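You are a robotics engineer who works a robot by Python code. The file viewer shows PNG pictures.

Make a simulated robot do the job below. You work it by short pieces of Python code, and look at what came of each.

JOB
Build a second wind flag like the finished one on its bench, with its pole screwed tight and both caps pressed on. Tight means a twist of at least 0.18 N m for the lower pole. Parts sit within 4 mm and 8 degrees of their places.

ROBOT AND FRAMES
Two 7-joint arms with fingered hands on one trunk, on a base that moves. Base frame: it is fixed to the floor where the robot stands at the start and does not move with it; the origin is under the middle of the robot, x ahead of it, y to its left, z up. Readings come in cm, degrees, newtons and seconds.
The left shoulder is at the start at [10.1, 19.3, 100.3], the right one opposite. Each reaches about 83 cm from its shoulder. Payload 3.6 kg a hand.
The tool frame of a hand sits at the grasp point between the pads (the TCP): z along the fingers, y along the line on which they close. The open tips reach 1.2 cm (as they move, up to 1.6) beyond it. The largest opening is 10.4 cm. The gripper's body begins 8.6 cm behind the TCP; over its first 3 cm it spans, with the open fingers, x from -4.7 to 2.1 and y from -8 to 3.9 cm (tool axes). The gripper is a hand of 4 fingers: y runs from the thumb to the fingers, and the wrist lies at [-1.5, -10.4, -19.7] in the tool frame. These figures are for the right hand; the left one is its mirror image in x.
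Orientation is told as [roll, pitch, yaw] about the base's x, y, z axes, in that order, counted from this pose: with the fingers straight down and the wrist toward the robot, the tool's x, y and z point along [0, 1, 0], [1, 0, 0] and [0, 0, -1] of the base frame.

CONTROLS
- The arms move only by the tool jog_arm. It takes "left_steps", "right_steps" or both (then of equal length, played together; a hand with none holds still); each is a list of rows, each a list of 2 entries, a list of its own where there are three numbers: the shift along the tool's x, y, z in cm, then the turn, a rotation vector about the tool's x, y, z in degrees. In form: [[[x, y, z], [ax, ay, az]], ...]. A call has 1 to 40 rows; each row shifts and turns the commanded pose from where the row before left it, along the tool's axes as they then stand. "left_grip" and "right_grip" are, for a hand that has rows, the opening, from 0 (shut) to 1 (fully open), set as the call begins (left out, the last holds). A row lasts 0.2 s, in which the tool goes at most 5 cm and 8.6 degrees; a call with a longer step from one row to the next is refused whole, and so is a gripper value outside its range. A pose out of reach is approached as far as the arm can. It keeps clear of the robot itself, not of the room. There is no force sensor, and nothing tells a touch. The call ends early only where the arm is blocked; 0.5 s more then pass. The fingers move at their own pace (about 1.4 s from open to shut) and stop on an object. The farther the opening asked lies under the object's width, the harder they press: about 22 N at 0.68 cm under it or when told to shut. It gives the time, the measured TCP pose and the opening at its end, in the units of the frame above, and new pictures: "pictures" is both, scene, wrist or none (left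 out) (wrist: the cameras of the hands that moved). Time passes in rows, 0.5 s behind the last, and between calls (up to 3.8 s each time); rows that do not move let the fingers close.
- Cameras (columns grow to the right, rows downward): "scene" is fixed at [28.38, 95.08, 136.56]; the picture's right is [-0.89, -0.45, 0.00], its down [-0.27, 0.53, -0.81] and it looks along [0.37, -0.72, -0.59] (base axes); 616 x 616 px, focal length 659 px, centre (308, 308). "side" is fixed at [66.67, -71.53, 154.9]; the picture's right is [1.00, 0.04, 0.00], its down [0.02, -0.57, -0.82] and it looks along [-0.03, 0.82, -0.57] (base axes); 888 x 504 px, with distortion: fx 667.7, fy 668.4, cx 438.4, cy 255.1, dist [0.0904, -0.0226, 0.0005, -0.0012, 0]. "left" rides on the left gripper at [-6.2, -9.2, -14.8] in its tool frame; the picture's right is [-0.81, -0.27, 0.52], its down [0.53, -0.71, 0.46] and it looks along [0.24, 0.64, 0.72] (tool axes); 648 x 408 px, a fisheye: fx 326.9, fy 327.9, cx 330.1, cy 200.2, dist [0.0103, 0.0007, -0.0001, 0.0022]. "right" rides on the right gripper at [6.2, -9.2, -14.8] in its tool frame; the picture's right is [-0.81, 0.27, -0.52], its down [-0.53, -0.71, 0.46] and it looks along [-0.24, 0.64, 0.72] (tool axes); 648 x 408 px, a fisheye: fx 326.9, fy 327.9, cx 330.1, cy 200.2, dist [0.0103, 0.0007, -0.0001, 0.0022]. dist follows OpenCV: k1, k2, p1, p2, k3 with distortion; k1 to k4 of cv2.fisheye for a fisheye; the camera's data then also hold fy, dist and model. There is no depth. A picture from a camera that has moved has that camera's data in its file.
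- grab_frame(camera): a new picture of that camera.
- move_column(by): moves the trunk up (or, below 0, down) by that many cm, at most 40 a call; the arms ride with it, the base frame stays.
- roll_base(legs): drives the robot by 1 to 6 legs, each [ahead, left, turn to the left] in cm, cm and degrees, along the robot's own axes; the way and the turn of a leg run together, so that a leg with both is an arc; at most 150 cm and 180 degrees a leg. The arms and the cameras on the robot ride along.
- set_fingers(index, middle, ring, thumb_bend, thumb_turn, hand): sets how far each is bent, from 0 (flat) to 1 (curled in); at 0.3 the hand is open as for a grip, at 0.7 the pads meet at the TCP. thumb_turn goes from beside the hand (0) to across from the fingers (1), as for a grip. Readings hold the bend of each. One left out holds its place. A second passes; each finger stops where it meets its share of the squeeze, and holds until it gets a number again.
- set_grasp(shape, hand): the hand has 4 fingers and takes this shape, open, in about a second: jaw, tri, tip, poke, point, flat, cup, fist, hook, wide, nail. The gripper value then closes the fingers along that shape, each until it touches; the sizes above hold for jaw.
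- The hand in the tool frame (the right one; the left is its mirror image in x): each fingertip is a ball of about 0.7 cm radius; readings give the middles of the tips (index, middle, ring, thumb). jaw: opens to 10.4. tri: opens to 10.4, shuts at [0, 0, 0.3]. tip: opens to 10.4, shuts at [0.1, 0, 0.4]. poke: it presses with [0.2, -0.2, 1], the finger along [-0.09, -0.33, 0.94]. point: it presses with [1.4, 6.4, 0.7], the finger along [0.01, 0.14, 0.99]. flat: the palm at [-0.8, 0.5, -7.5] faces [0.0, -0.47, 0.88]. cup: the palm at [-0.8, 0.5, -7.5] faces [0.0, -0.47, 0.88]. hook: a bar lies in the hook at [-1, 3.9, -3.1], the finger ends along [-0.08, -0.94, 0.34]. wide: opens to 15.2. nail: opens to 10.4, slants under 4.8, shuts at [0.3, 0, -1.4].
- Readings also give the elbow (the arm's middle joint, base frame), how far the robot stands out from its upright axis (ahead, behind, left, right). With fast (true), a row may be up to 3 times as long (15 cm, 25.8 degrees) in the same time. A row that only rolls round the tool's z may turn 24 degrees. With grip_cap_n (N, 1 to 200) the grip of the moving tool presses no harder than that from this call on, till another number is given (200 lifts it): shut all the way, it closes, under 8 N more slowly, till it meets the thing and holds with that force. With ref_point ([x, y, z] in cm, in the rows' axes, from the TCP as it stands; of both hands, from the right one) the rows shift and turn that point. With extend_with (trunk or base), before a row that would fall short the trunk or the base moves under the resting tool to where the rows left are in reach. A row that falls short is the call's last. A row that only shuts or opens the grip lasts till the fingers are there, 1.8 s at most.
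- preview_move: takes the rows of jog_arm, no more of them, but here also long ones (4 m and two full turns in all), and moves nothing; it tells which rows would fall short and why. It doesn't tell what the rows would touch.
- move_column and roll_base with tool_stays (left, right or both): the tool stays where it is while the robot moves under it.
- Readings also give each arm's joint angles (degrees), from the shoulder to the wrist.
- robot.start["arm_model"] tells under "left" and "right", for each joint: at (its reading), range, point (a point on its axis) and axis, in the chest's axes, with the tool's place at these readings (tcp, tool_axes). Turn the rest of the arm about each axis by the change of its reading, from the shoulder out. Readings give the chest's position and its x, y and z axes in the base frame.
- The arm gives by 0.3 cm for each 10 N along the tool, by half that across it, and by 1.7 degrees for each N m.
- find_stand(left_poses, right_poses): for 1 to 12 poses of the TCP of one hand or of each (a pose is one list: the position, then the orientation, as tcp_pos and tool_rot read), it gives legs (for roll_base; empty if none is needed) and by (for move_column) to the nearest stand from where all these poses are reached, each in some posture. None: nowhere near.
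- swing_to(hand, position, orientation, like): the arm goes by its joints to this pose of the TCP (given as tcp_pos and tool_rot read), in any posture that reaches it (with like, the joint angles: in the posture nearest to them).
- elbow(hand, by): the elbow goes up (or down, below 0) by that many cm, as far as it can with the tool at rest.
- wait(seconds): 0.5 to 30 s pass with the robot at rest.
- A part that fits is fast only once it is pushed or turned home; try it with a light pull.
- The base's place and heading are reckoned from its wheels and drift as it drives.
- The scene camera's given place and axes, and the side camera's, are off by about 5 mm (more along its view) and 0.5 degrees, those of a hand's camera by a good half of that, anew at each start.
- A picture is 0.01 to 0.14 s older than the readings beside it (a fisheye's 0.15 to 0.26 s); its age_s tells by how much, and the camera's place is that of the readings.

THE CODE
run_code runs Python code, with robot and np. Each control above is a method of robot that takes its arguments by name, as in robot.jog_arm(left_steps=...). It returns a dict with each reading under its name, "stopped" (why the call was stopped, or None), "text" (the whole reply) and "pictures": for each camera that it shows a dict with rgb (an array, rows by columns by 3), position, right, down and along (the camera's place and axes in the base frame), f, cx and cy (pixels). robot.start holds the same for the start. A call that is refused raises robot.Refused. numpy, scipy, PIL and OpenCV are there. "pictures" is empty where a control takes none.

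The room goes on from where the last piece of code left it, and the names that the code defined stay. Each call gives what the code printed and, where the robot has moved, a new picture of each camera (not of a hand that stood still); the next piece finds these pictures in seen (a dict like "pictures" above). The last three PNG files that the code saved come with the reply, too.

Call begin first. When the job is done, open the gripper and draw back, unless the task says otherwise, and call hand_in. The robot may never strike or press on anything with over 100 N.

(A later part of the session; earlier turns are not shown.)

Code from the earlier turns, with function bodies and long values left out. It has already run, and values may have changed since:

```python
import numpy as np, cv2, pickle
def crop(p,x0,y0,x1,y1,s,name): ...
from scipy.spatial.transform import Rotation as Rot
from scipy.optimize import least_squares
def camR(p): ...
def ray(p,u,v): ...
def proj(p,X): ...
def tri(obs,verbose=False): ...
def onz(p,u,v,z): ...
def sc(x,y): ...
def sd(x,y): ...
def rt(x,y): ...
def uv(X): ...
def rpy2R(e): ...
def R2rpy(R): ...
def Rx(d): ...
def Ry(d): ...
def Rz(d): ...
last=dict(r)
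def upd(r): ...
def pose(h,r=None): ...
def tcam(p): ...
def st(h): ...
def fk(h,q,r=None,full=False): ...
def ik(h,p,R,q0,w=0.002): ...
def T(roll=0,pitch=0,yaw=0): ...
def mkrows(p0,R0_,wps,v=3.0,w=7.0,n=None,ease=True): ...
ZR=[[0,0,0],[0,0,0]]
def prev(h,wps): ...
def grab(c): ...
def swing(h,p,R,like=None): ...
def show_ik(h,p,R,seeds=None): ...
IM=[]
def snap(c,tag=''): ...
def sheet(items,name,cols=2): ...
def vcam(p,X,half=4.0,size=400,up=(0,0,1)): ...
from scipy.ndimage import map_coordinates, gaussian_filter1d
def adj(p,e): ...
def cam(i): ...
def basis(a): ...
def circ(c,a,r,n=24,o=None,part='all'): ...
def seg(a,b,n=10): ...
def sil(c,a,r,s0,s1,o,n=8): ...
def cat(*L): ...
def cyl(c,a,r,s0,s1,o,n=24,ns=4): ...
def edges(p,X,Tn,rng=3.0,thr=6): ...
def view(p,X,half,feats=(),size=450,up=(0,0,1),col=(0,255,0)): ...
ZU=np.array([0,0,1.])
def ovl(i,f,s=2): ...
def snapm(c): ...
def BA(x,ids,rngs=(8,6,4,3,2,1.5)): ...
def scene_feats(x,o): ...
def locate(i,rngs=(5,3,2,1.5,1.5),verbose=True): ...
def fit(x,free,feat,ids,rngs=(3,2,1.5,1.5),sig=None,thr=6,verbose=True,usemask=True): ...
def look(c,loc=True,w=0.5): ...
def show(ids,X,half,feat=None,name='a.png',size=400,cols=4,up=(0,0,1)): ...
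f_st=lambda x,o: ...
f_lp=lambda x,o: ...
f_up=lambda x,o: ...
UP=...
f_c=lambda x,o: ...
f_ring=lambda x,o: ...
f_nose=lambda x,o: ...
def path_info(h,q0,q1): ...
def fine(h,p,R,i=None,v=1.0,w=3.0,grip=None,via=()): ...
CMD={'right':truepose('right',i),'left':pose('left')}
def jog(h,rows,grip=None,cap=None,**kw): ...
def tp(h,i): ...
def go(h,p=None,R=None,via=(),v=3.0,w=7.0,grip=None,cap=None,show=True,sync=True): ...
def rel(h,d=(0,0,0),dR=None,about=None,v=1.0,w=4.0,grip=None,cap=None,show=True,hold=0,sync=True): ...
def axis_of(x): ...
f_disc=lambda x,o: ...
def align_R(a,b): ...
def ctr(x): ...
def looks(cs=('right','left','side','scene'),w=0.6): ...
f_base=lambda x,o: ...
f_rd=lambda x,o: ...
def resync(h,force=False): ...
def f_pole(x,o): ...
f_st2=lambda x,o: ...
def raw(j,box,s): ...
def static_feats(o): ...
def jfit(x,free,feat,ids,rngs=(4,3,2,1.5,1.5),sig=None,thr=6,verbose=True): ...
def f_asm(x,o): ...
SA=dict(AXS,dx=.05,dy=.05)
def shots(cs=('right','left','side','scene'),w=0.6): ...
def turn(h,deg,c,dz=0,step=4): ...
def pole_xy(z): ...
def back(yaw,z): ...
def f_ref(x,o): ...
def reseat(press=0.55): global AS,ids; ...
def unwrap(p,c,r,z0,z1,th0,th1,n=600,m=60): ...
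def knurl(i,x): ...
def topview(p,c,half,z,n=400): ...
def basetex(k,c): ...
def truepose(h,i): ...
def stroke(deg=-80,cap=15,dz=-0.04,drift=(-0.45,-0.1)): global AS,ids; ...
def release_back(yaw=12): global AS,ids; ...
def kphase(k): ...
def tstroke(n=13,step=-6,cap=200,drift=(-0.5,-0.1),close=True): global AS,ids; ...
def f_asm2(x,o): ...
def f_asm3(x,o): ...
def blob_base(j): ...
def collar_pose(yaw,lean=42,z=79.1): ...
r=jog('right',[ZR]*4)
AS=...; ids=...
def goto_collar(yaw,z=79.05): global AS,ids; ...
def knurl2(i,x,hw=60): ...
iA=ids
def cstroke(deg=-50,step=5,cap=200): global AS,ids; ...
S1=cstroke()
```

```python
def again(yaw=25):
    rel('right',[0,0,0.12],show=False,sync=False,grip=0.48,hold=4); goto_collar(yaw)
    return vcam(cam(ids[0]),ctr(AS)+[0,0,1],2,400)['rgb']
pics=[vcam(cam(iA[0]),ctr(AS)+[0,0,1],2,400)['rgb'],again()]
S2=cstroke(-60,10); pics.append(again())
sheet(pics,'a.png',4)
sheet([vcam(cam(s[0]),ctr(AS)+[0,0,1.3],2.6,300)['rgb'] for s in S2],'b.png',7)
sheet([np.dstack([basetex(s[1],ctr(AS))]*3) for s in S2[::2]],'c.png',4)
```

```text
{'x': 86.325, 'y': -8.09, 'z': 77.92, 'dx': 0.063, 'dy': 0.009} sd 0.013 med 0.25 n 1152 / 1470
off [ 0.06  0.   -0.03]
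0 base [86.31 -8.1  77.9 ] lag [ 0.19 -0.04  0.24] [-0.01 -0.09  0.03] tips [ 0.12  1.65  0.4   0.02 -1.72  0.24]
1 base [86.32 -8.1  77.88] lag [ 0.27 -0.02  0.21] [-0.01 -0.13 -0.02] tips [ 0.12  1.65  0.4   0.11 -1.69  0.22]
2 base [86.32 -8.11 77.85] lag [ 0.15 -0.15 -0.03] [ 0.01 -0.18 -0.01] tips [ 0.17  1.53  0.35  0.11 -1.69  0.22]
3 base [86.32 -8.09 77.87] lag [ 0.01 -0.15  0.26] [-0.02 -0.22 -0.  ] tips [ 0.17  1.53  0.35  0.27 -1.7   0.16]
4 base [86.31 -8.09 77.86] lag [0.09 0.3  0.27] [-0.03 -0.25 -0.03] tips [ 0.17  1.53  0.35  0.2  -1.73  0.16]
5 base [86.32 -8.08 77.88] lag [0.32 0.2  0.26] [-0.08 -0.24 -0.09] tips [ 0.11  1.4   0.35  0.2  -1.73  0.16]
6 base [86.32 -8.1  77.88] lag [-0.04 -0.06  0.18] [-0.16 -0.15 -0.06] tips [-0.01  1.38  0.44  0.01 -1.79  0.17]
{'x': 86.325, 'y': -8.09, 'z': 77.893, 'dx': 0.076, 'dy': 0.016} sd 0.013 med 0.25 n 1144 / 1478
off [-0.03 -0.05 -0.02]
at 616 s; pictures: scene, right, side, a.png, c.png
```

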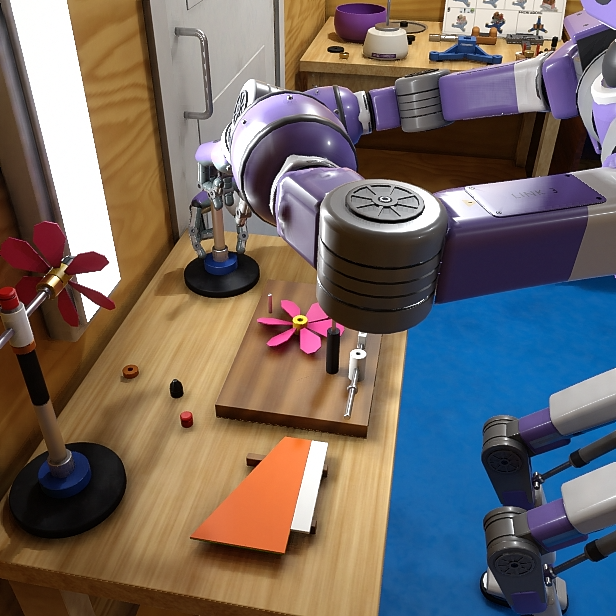

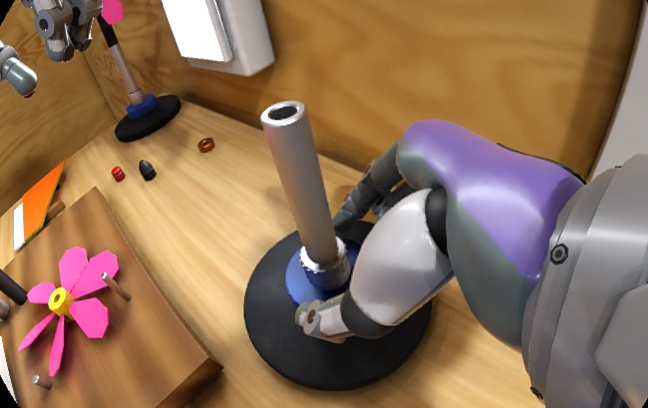

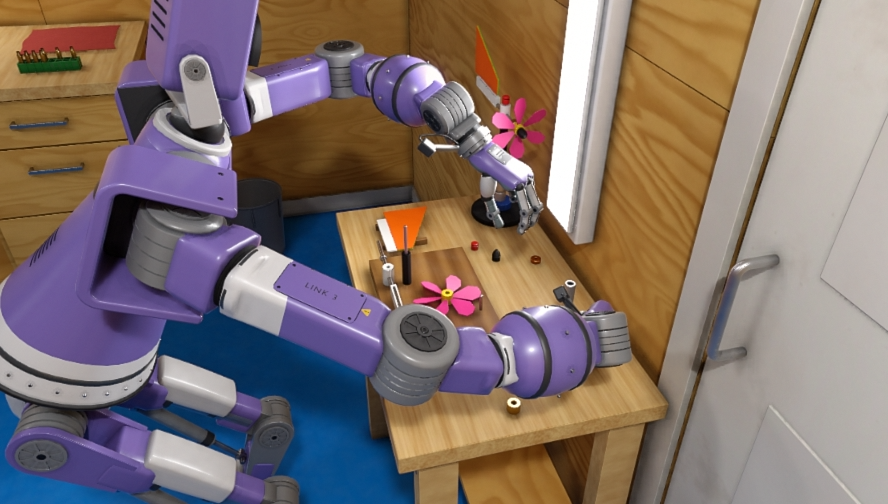

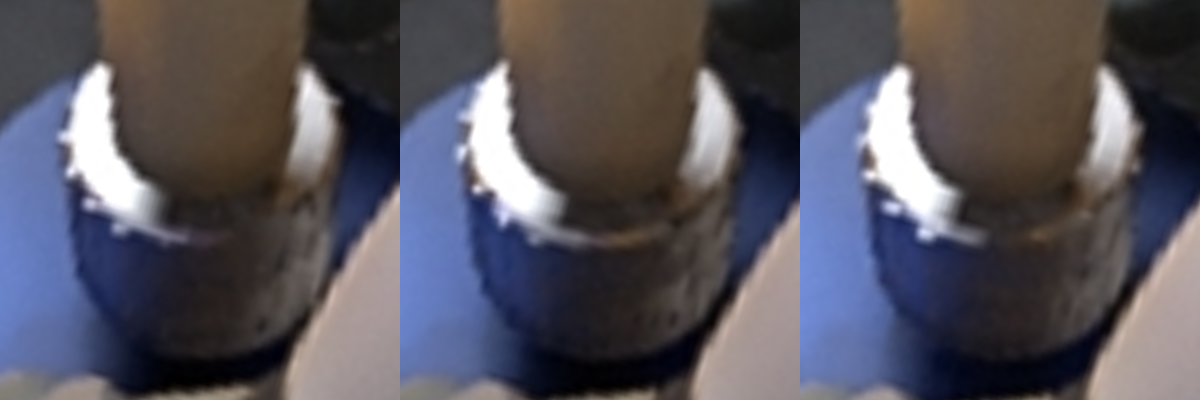

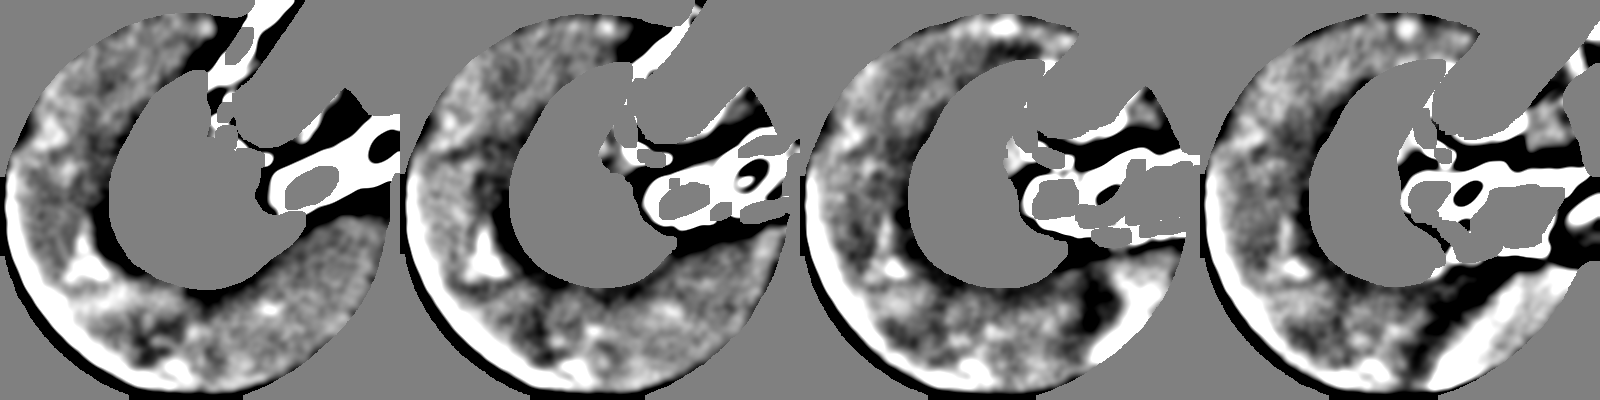

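```python
def ribs(i,x):
    p=cam(i); c=ctr(x)+[.02,-.02,0]; az=np.degrees(np.arctan2(*(p['position']-c)[1::-1]))%360
    return unwrap(p,c,1.33,x['z']+1.0,x['z']+2.6,160,330,n=850,m=120)
def cstroke2(deg=-45,cap=200,n=3):
    global AS,ids
    jog('right',[ZR],grip=0.0,cap=cap); r=jog('right',[ZR]*4); rel('right',[0,0,-0.12],v=0.1,show=False,sync=False)
    c=np.array([AS['x'],AS['y'],0])+ (CMD['right'][0]-truepose('right',ids[0])[0])*[1,1,0]; S_=[]
    for k in range(n):
        turn('right',deg/n,c,0,2.5)
        ids=shots(); AS=jfit(AS,['x','y','z','dx','dy'],f_asm2,ids,sig=SA,verbose=False,rngs=(4,2,1.5)); p,R=truepose('right',ids[0]); S_.append(ids)
        print(k,'base',ctr(AS),'lag',np.degrees(Rot.from_matrix(R@CMD['right'][1].T).as_rotvec()),p-CMD['right'][0],'tips',np.array(last['right_fingertips'])[[0,3]].ravel())
    return S_
RB=[ribs(ids[0],AS)]; BT=[np.dstack([basetex(ids[1],ctr(AS))]*3)]
for k in range(3):
    cstroke2(); again(); RB.append(ribs(ids[0],AS)); BT.append(np.dstack([basetex(ids[1],ctr(AS))]*3))
sheet(RB,'a.png',1); sheet(BT,'b.png',4)
```

```text
0 base [86.32 -8.09 77.86] lag [0.31 0.45 0.43] [-0.08  0.06 -0.02] tips [ 0.19  1.74  0.36  0.2  -1.63  0.15]
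1 base [86.32 -8.08 77.85] lag [0.28 0.41 0.22] [-0.05  0.04  0.01] tips [ 0.27  1.7   0.43  0.15 -1.59  0.29]
2 base [86.32 -8.09 77.85] lag [0.55 0.11 0.65] [-0.   -0.    0.08] tips [ 0.11  1.61  0.41  0.24 -1.73  0.25]
{'x': 86.318, 'y': -8.088, 'z': 77.874, 'dx': 0.073, 'dy': 0.015} sd 0.013 med 0.25 n 1142 / 1472
off [ 0.06 -0.04  0.02]
0 base [86.32 -8.09 77.84] lag [0.28 0.17 0.5 ] [-0.    0.09 -0.07] tips [ 0.2   1.64  0.48 -0.12 -1.64  0.25]
1 base [86.32 -8.09 77.86] lag [ 0.42 -0.1   0.64] [-0.02  0.1  -0.05] tips [ 0.2   1.64  0.48 -0.12 -1.64  0.25]
2 base [86.32 -8.08 77.81] lag [0.45 0.4  0.44] [-0.   -0.38 -0.18] tips [-0.01  1.43  0.36  0.23 -1.73  0.27]
{'x': 86.317, 'y': -8.08, 'z': 77.873, 'dx': 0.09, 'dy': 0.007} sd 0.013 med 0.25 n 1147 / 1482
off [ 0.04 -0.04  0.01]
0 base [86.32 -8.08 77.82] lag [0.3  0.31 0.4 ] [ 0.01 -0.03  0.07] tips [ 0.24  1.68  0.39 -0.23 -1.47  0.2 ]
1 base [86.34 -7.88 77.82] lag [-0.   -0.01  0.19] [ 0.01 -0.22 -0.17] tips [ 0.17  1.42  0.28  0.2  -1.45  0.17]
2 base [86.46 -7.65 77.76] lag [-0.12  0.17  0.15] [ 0.13  0.2  -0.16] tips [ 0.11  0.91  0.24  0.   -0.88  0.11]
{'x': 86.656, 'y': -7.118, 'z': 77.849, 'dx': 0.054, 'dy': 0.053} sd 0.014 med 0.25 n 1160 / 1478
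off [-0.08 -0.15 -0.07]
at 667 s; pictures: scene, right, side, a.png, b.png
```

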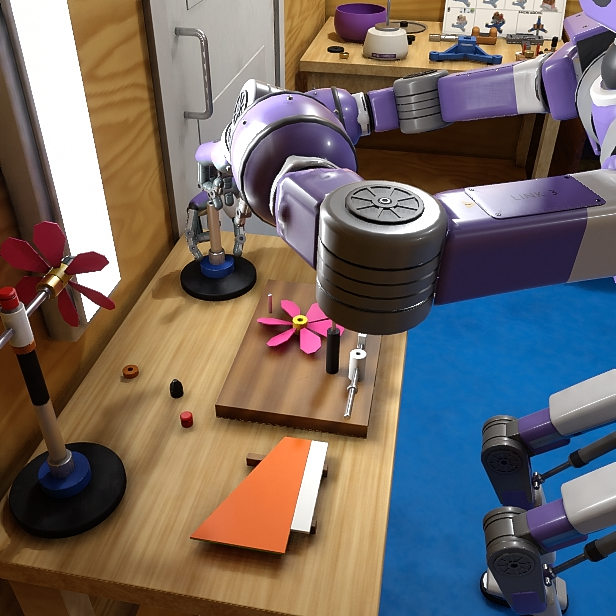

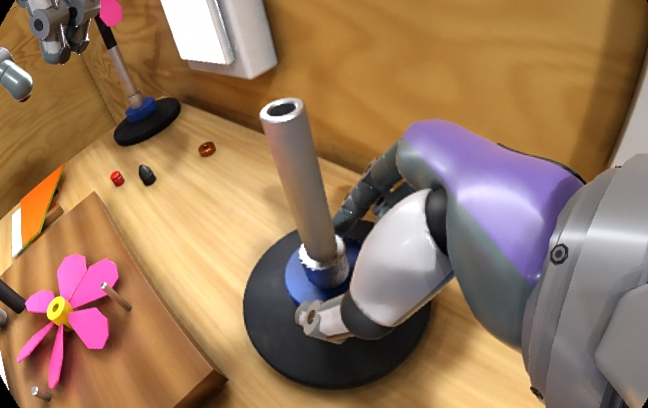

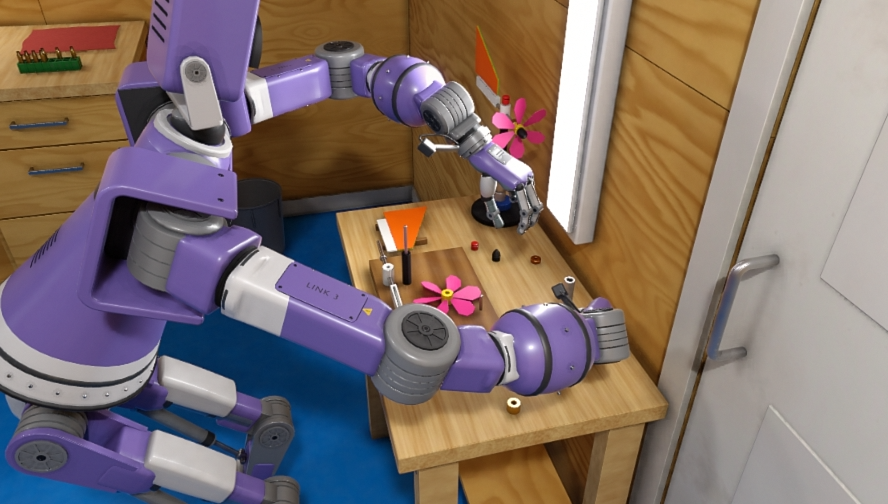

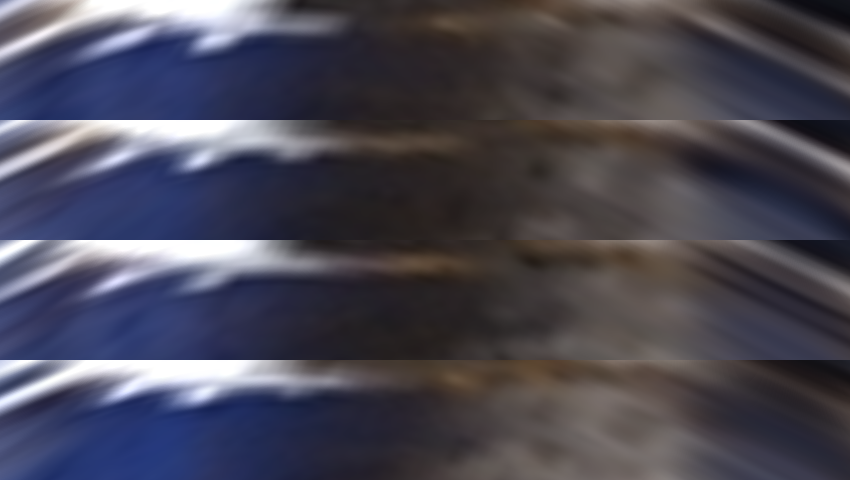

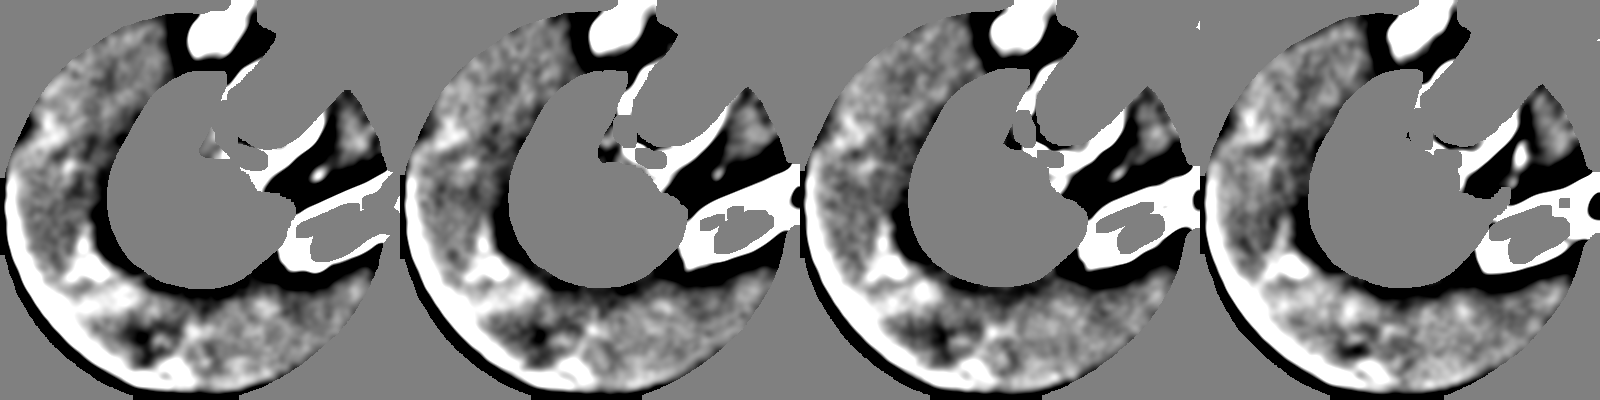

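```python
def relpose(i,j,excl):
    a,b=cam(i),IM[j]; g0=cv2.cvtColor(a['rgb'],cv2.COLOR_RGB2GRAY); g1=cv2.cvtColor(b['rgb'],cv2.COLOR_RGB2GRAY)
    g1=np.clip(g1*(g0[a['mask']==0].mean()/g1[a['mask']==0].mean()),0,255).astype(np.uint8)
    m=(cv2.dilate(a['mask'],np.ones((25,25)))==0).astype(np.uint8); m[:12]=0; m[-12:]=0; m[:,:25]=0; m[:,-25:]=0
    for X,rad in excl:
        for q in np.atleast_2d(proj(a,X)): cv2.circle(m,(int(q[0]),int(q[1])),rad,0,-1)
    p0=cv2.goodFeaturesToTrack(g0,300,0.003,6,mask=m); p1,s,_=cv2.calcOpticalFlowPyrLK(g0,g1,p0,None,winSize=(15,15),maxLevel=2)
    p0=p0[s[:,0]==1,0]; p1=p1[s[:,0]==1,0]; X=[]
    for u,v in p0:
        o,d=ray(a,u,v); ts=[t for t in ((75.5-o[2])/d[2],(98-o[0])/d[0]) if t>0]; X.append(o+d*min(ts+[150]))
    X=np.array(X); f=lambda e:(proj(adj(a,e),X)-p1).ravel()
    s=least_squares(f,np.zeros(6),loss='cauchy',f_scale=0.15); c=adj(a,s.x)
    return np.degrees(Rot.from_matrix(camR(c).T@camR(a)).as_rotvec()),np.median(np.abs(s.fun)),len(X)
def spring(deg,cap=200):
    global AS,ids
    jog('right',[ZR],grip=0.0,cap=cap); jog('right',[ZR]*4)
    c=np.array([AS['x'],AS['y'],0])+ (CMD['right'][0]-truepose('right',ids[0])[0])*[1,1,0]
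    turn('right',deg,c,0,1.5); i=snapm('right'); t1=np.array(last['right_fingertips'])[[0,3]].ravel(); y1=R2rpy(pose('right')[1])
    upd(robot.wait(seconds=0.5)); i2=snapm('right')
    jog('right',[ZR]*3,grip=0.48); ids=shots(); AS=jfit(AS,['x','y','z','dx','dy'],f_asm2,ids,sig=SA,verbose=False); locate(i,verbose=False); locate(i2,verbose=False)
    ex=[(ctr(AS)+np.outer(np.linspace(0,11,12),ZU),45),(np.array([AS['x'],AS['y'],76]),110)]
    print(deg,'spring-back',relpose(i,ids[0],ex),'later',relpose(i2,ids[0],ex)[0],'read',R2rpy(pose('right')[1])-y1,'tips',t1,'base',ctr(AS))
goto_collar(20); RB=[ribs(ids[0],AS)]
for dg in (-6,-9,-12):
    spring(dg); goto_collar(20); RB.append(ribs(ids[0],AS))
sheet(RB,'a.png',1)
```

```text
{'x': 86.646, 'y': -7.119, 'z': 77.86, 'dx': 0.08, 'dy': 0.019} sd 0.013 med 0.25 n 1152 / 1475
off [-0.02  0.01 -0.02]
  !! off command right [0.02 1.03 0.18] [ 0.56 -0.15  1.15]
-6 spring-back (array([-0.18,  0.33, -0.95]), np.float64(0.2348846519926724), 274) later [-0.25  0.29 -0.72] read [-0.1  0.3 -0.7] tips [ 0.1   1.51  0.29  0.31 -1.52  0.2 ] base [86.63 -7.12 77.84]
{'x': 86.629, 'y': -7.117, 'z': 77.868, 'dx': 0.087, 'dy': 0.022} sd 0.013 med 0.25 n 1153 / 1474
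off [ 0.04 -0.04  0.06]
-9 spring-back (array([ 0.02, -0.08, -0.38]), np.float64(0.1324809610110762), 207) later [ 0.04 -0.14 -0.17] read [ 0.1 -0.1 -0.1] tips [ 0.03  1.66  0.43 -0.26 -1.54  0.21] base [86.64 -7.12 77.86]
{'x': 86.639, 'y': -7.115, 'z': 77.856, 'dx': 0.097, 'dy': 0.015} sd 0.013 med 0.25 n 1153 / 1468
off [-0.   -0.01  0.05]
-12 spring-back (array([-0.01,  0.01, -0.59]), np.float64(0.15582751930326566), 159) later [ 0.01 -0.01 -0.2 ] read [0.1 0.  0.1] tips [-0.05  1.69  0.43 -0.27 -1.46  0.19] base [86.64 -7.12 77.84]
{'x': 86.642, 'y': -7.116, 'z': 77.854, 'dx': 0.078, 'dy': 0.026} sd 0.013 med 0.25 n 1159 / 1470
off [-0.01 -0.01  0.03]
at 700 s; pictures: scene, right, side, a.png
```

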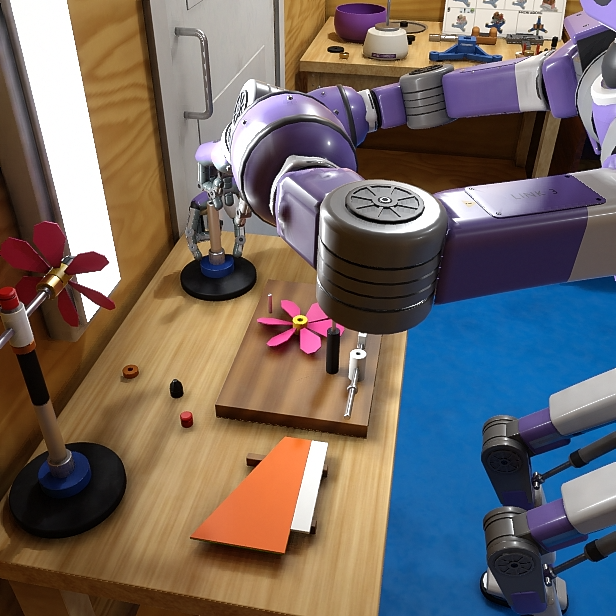

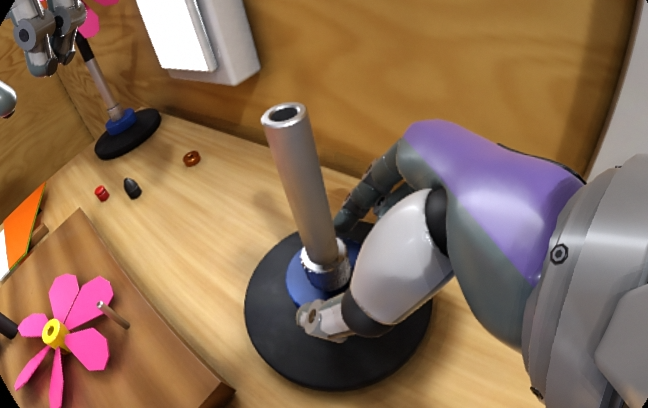

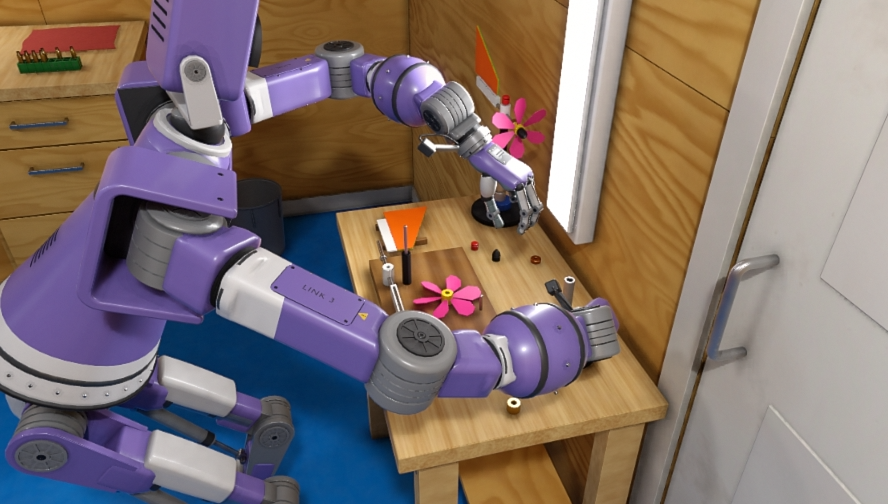

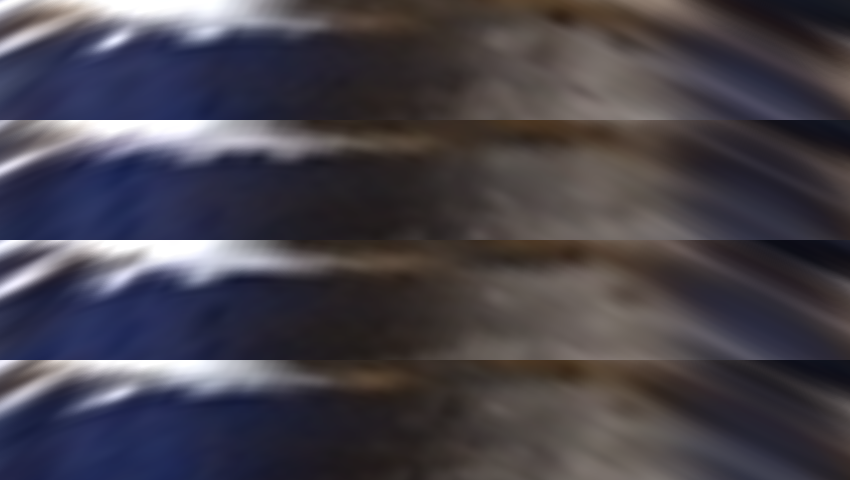

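```python
def jog2(rl,rr,**kw):
    r=upd(robot.jog_arm(left_steps=rl,right_steps=rr,**kw))
    for h,rows in (('left',rl),('right',rr)):
        p,R=CMD[h]
        for s,a in rows: p=p+R@np.array(s); R=R@Rot.from_rotvec(np.radians(a)).as_matrix()
        CMD[h]=(p,R)
    return r
def turnrows(h,deg,c,n,dz=0):
    p,R=CMD[h]; c=np.array(c,float); return mkrows(p,R,[(c+Rz(deg*k/n)@(p-c)+[0,0,dz*k/n],Rz(deg*k/n)@R) for k in range(1,n+1)],n=1)
goto_collar(2); st('right'); RB=[ribs(ids[0],AS)]; iB=ids
go('left',[AS['x'],AS['y'],93],T(yaw=-10),via=[([84,-2,96],T(yaw=-30))],v=2,w=5,grip=0.3)
ids=shots(); AS=jfit(AS,['x','y','z','dx','dy'],f_asm2,ids,sig=SA); CMD['left']=tp('left',ids[1])
sheet([IM[ids[1]]['rgb'],IM[ids[0]]['rgb']],'a.png')
```

```text
{'x': 86.635, 'y': -7.111, 'z': 77.848, 'dx': 0.099, 'dy': 0.027} sd 0.013 med 0.25 n 1174 / 1501
off [ 0.02 -0.01 -0.1 ]
right p [86.58 -7.26 79.22] rpy [41.5 -0.2  2.1] w 4.99 q [107.3  45.5 -98.4  77.8 108.1 -17.4  26.3] elb [ 53.06 -34.62 103.67]
left p [86.66 -6.89 93.17] rpy [-0.3 -0.4 -9.7] w 3.13 q [127.6  -0.8 -93.3  62.6  64.5 -68.2  60.1] elb [ 60.7   21.14 112.78]
{'x': 86.617, 'y': -7.104, 'z': 77.848, 'dx': 0.09, 'dy': 0.015} sd 0.014 med 0.25 n 1197 / 1508
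left true [86.66 -7.14 93.03] [-0.34 -0.24 -9.88] true-cmd [ 0.03 -0.03  0.03] [-0.37 -0.18  0.12]
at 706 s; pictures: scene, right, left, side, a.png
```

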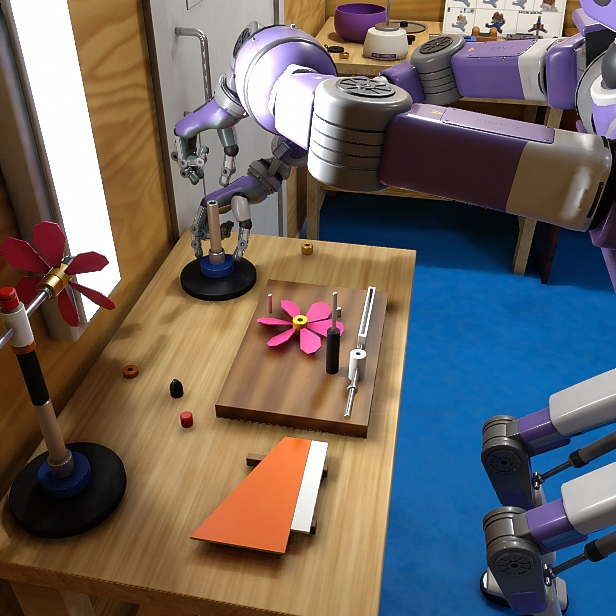

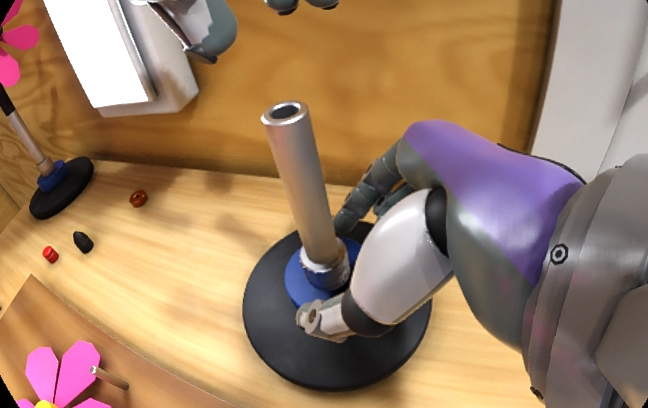

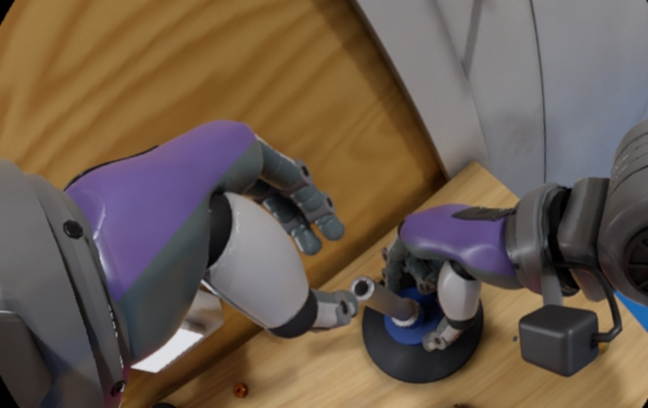

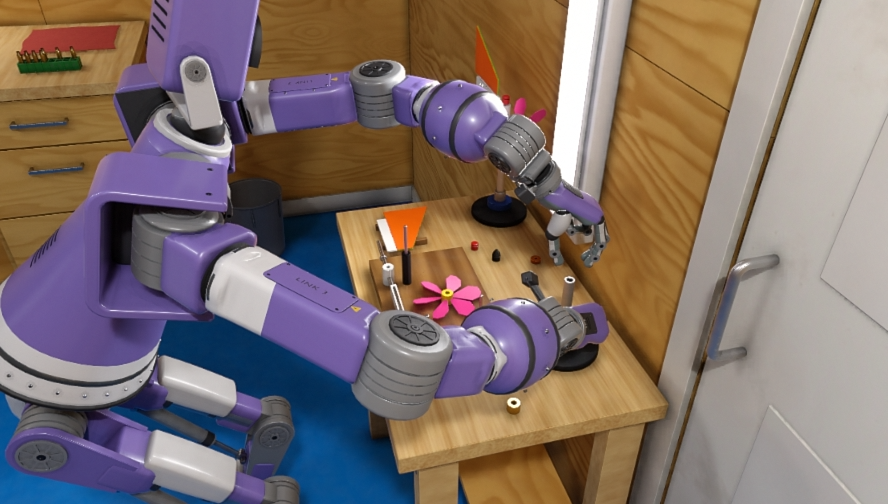

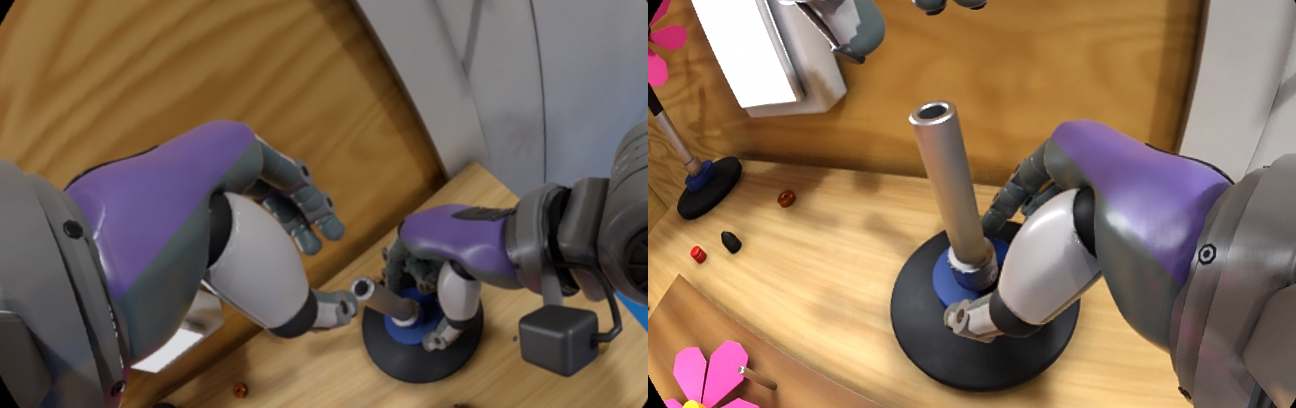

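```python
go('left',[AS['x'],AS['y'],87.4],T(yaw=-10),v=0.8)
def both_twist(deg=-15,capl=16):
    global AS,ids
    ids=shots(); AS=jfit(AS,['x','y','z','dx','dy'],f_asm2,ids,sig=SA,verbose=False); p,R=truepose('left',ids[1]); d=ctr(AS)-p; d[2]=0
    rel('left',d*0.8-R@[-0.08,0,0]*0,v=0.2,show=False)
    ids=shots(); AS=jfit(AS,['x','y','z','dx','dy'],f_asm2,ids,sig=SA,verbose=False); pre=ids
    cr=np.array([AS['x'],AS['y'],0])+(CMD['right'][0]-truepose('right',ids[0])[0])*[1,1,0]
    jog('right',[ZR],grip=0.0,cap=200); jog('left',[ZR],grip=0.0,cap=capl); jog('left',[ZR]*2); rel('left',[0,0,-0.15],show=False,sync=False)
    print('tips0',np.array(last['left_fingertips'])[[0,1,3],:2].ravel(),np.array(last['right_fingertips'])[[0,3]].ravel())
    jog2(turnrows('left',deg,CMD['left'][0],8),turnrows('right',deg,cr,8))
    i1=shots(w=0.5); print('tips1',np.array(last['left_fingertips'])[[0,1,3],:2].ravel(),np.array(last['right_fingertips'])[[0,3]].ravel())
    jog2([ZR]*4,[ZR]*4,left_grip=0.3,right_grip=0.48); ids=shots(); AS=jfit(AS,['x','y','z','dx','dy'],f_asm2,ids,sig=SA); jfit(AS,['x','y','z','dx','dy'],f_asm2,i1,sig=SA,verbose=False)
    for k,h in ((0,'right'),(1,'left')): print(h,'spring',np.degrees(Rot.from_matrix(camR(cam(ids[k])).T@camR(cam(i1[k]))).as_rotvec()))
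    rel('left',[0,0,0.15],show=False,sync=False)
    jog2(turnrows('left',-deg,CMD['left'][0],5),turnrows('right',-deg,cr,5)); goto_collar(2)
    return pre,ids
pre,post=both_twist()
def cmp(L): sheet([vcam(cam(s[0]),ctr(AS)+[0,0,1.2],1.9,400)['rgb'] for s in L]+[np.dstack([basetex(s[0],ctr(AS))]*3) for s in L],'a.png',len(L))
cmp([pre,post])
```

```text
left p [86.63 -6.77 87.54] rpy [ 0.2 -0.2 -9.8] w 3.13 q [122.6  -1.3 -97.1  62.1  60.6 -63.9  62.9] elb [ 61.05  20.68 110.16]
tips0 [-0.94  0.94  0.98  1.1  -0.02 -1.38] [-0.06  1.65  0.43 -0.02 -1.65  0.31]
tips1 [-0.94  0.94  0.9   1.02 -0.15 -1.36] [-0.04  1.67  0.46 -0.22 -1.59  0.18]
{'x': 86.621, 'y': -7.096, 'z': 77.857, 'dx': 0.105, 'dy': 0.022} sd 0.015 med 0.25 n 1073 / 1360
right spring [ 0.04 -0.05 -0.27]
left spring [-0.    0.06 -0.23]
{'x': 86.627, 'y': -7.114, 'z': 77.858, 'dx': 0.119, 'dy': 0.014} sd 0.014 med 0.25 n 1100 / 1399
off [ 0.03 -0.01  0.02]
at 725 s; pictures: scene, left, side, a.png
```

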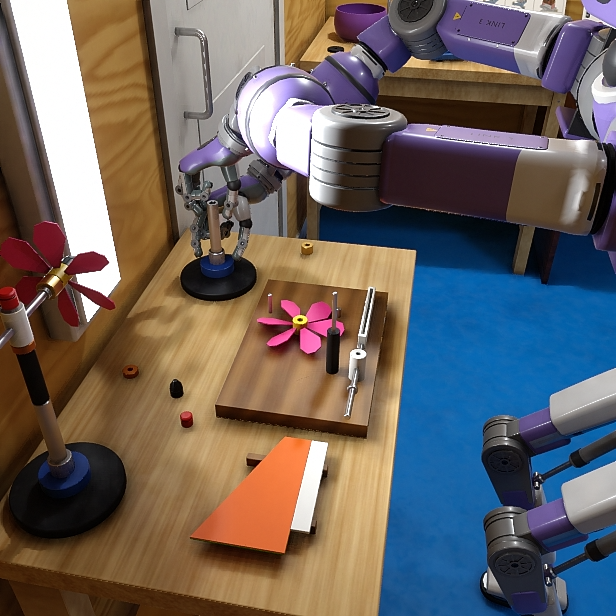

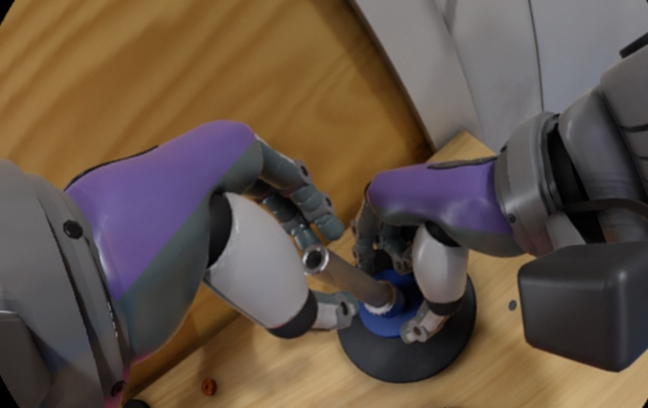

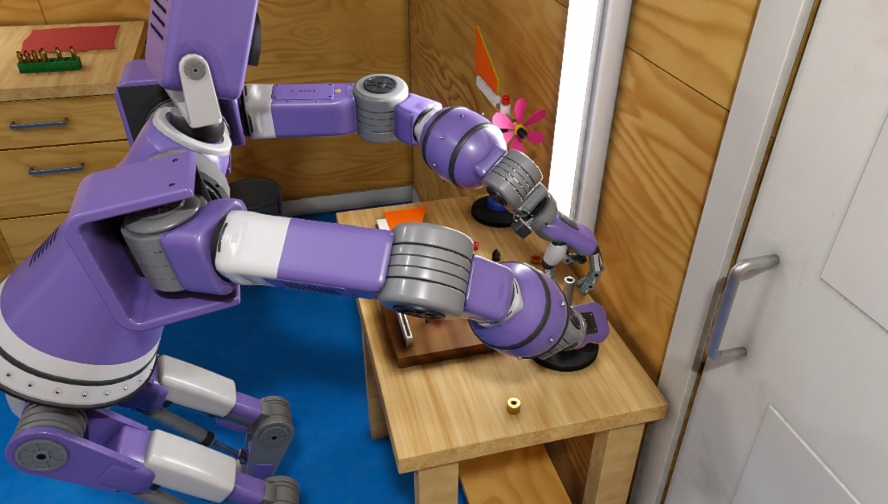

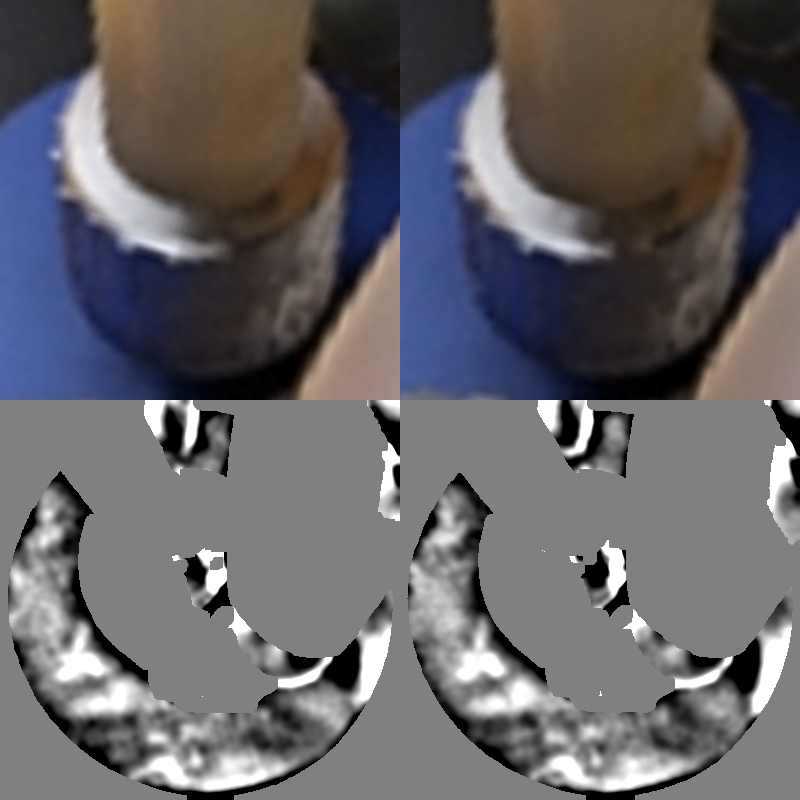

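```python
pre2,post2=both_twist(-24,18)
cr=np.array([AS['x'],AS['y'],0])+(CMD['right'][0]-truepose('right',ids[0])[0])*[1,1,0]
jog2(turnrows('left',-15,CMD['left'][0],8),turnrows('right',-15,cr,8)); i1=shots(w=0.5); jog2([ZR]*4,[ZR]*4); i2=shots()
for s in (i1,i2): jfit(AS,['x','y','z','dx','dy'],f_asm2,s,sig=SA,verbose=False)
for k,h in ((0,'right'),(1,'left')): print(h,'control',np.degrees(Rot.from_matrix(camR(cam(i2[k])).T@camR(cam(i1[k]))).as_rotvec()))
ids=i2
cmp([pre,post,post2])
```

```text
tips0 [-0.86  0.96  0.91  0.99 -0.1  -1.37] [ 0.17  1.7   0.44  0.11 -1.57  0.24]
tips1 [-0.93  1.01  0.95  0.67 -0.14 -1.3 ] [ 0.38  1.49  0.37  0.2  -1.61  0.15]
{'x': 86.616, 'y': -7.101, 'z': 77.857, 'dx': 0.109, 'dy': 0.033} sd 0.015 med 0.25 n 1029 / 1289
right spring [ 0.31 -0.1   0.28]
left spring [-0.07  0.14 -0.17]
{'x': 86.635, 'y': -7.111, 'z': 77.869, 'dx': 0.129, 'dy': 0.029} sd 0.014 med 0.25 n 1102 / 1407
off [0.05 0.01 0.02]
right control [-0.   -0.    0.02]
left control [ 0.06 -0.02 -0.28]
at 748 s; pictures: scene, right, left, side, a.png
```

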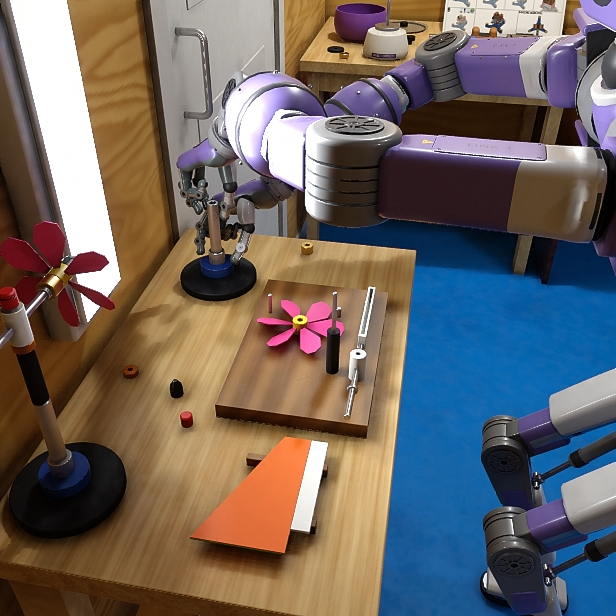

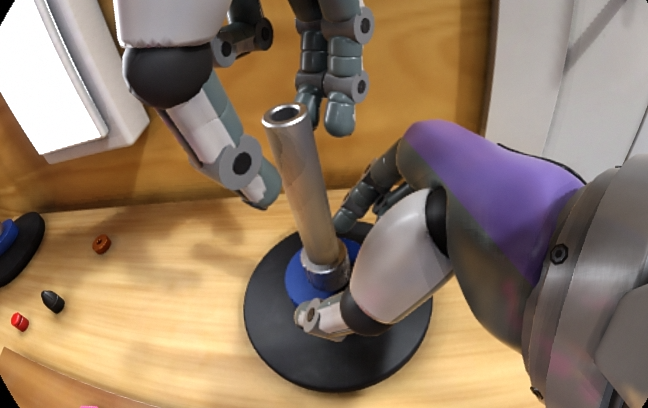

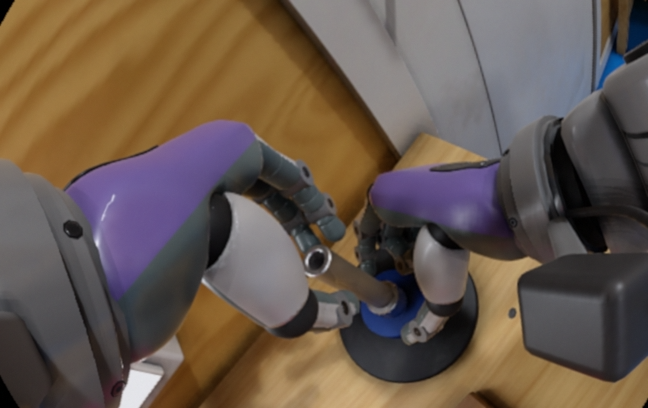

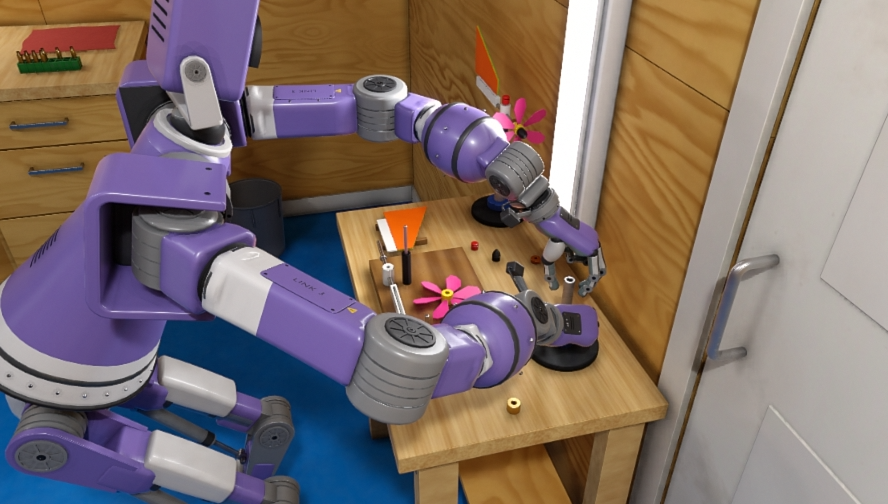

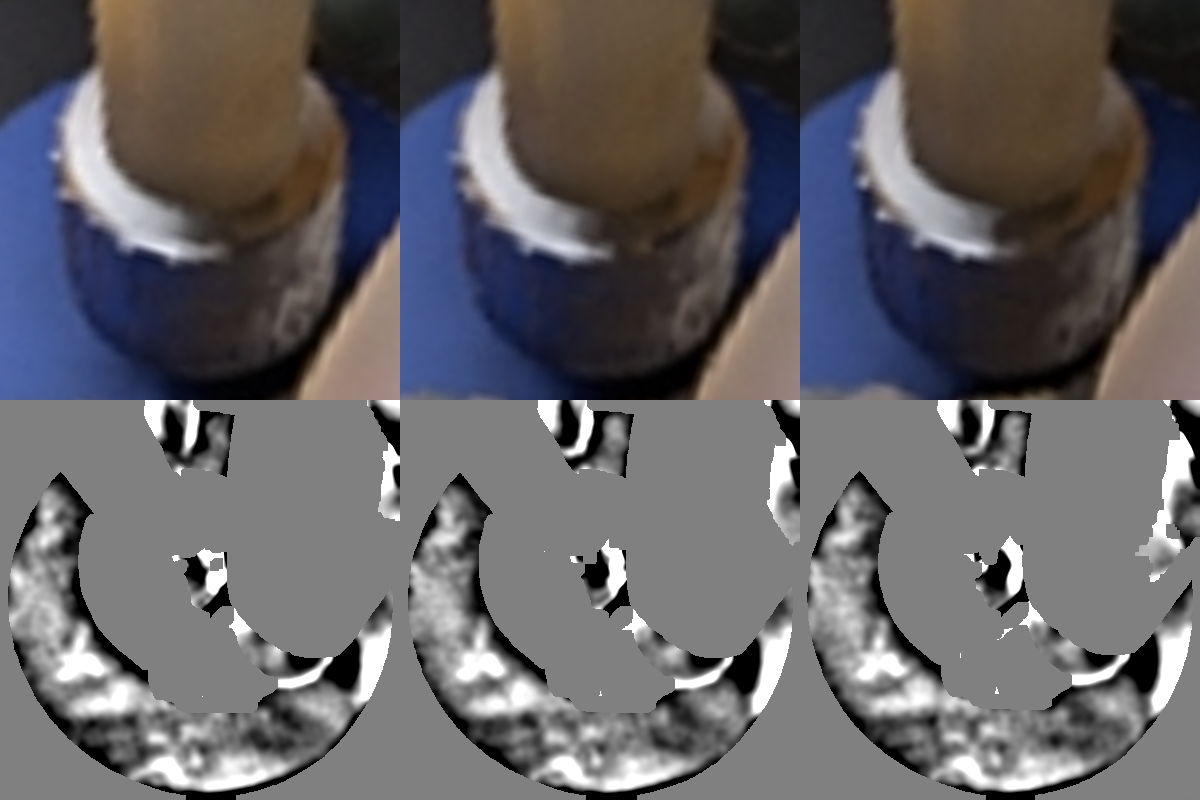

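```python
CMD['left']=truepose('left',ids[1]); CMD['right']=truepose('right',ids[0])
rel('left',[0,0,7],v=1.5)
UPp=np.array([UP['x'],UP['y'],0])
for yw in (-30,-10): show_ik('left',UPp+[0,0,82.9],T(yaw=yw),[last['left_joint angles']])
prev('left',[(UPp+[0,0,96],T(yaw=-30)),(UPp+[0,0,82.9],T(yaw=-30))])
for yw in (-10,): show_ik('left',[60,15.64,80],T(yaw=yw),[last['left_joint angles']]); show_ik('right',[60,15.64,80],T(yaw=0),[last['right_joint angles']])
```

```text
left p [86.71 -6.84 94.51] rpy [  0.2  -0.2 -24.7] w 3.13 q [128.1   2.2 -91.3  62.8  71.6 -62.3  41.5] elb [ 60.96  22.6  113.24]
left [113.  59. -98. 139.  42. -63.  62.] err 0.00 elb [ 48.38  49.45 106.65]
left [112.  52. -98. 141.  37. -80.  85.] err 0.30 elb [ 51.28  46.94 105.93]
every row is in reach
left fingertips at the last pose, as now bent (base frame): [[58.5, 31.1, 82.6], [59.0, 32.9, 82.6], [56.5, 35.1, 88.6], [54.2, 33.0, 82.7]]
left [ 111.   51. -106.  141.   30.  -78.   90.] err 2.30 elb [ 51.47  46.61 105.2 ]
right [ 123.   -2. -111.  118.   49.  -93.  126.] err 0.00 elb [ 61.18 -10.62 109.21]
at 749 s; pictures: scene, left, side
```

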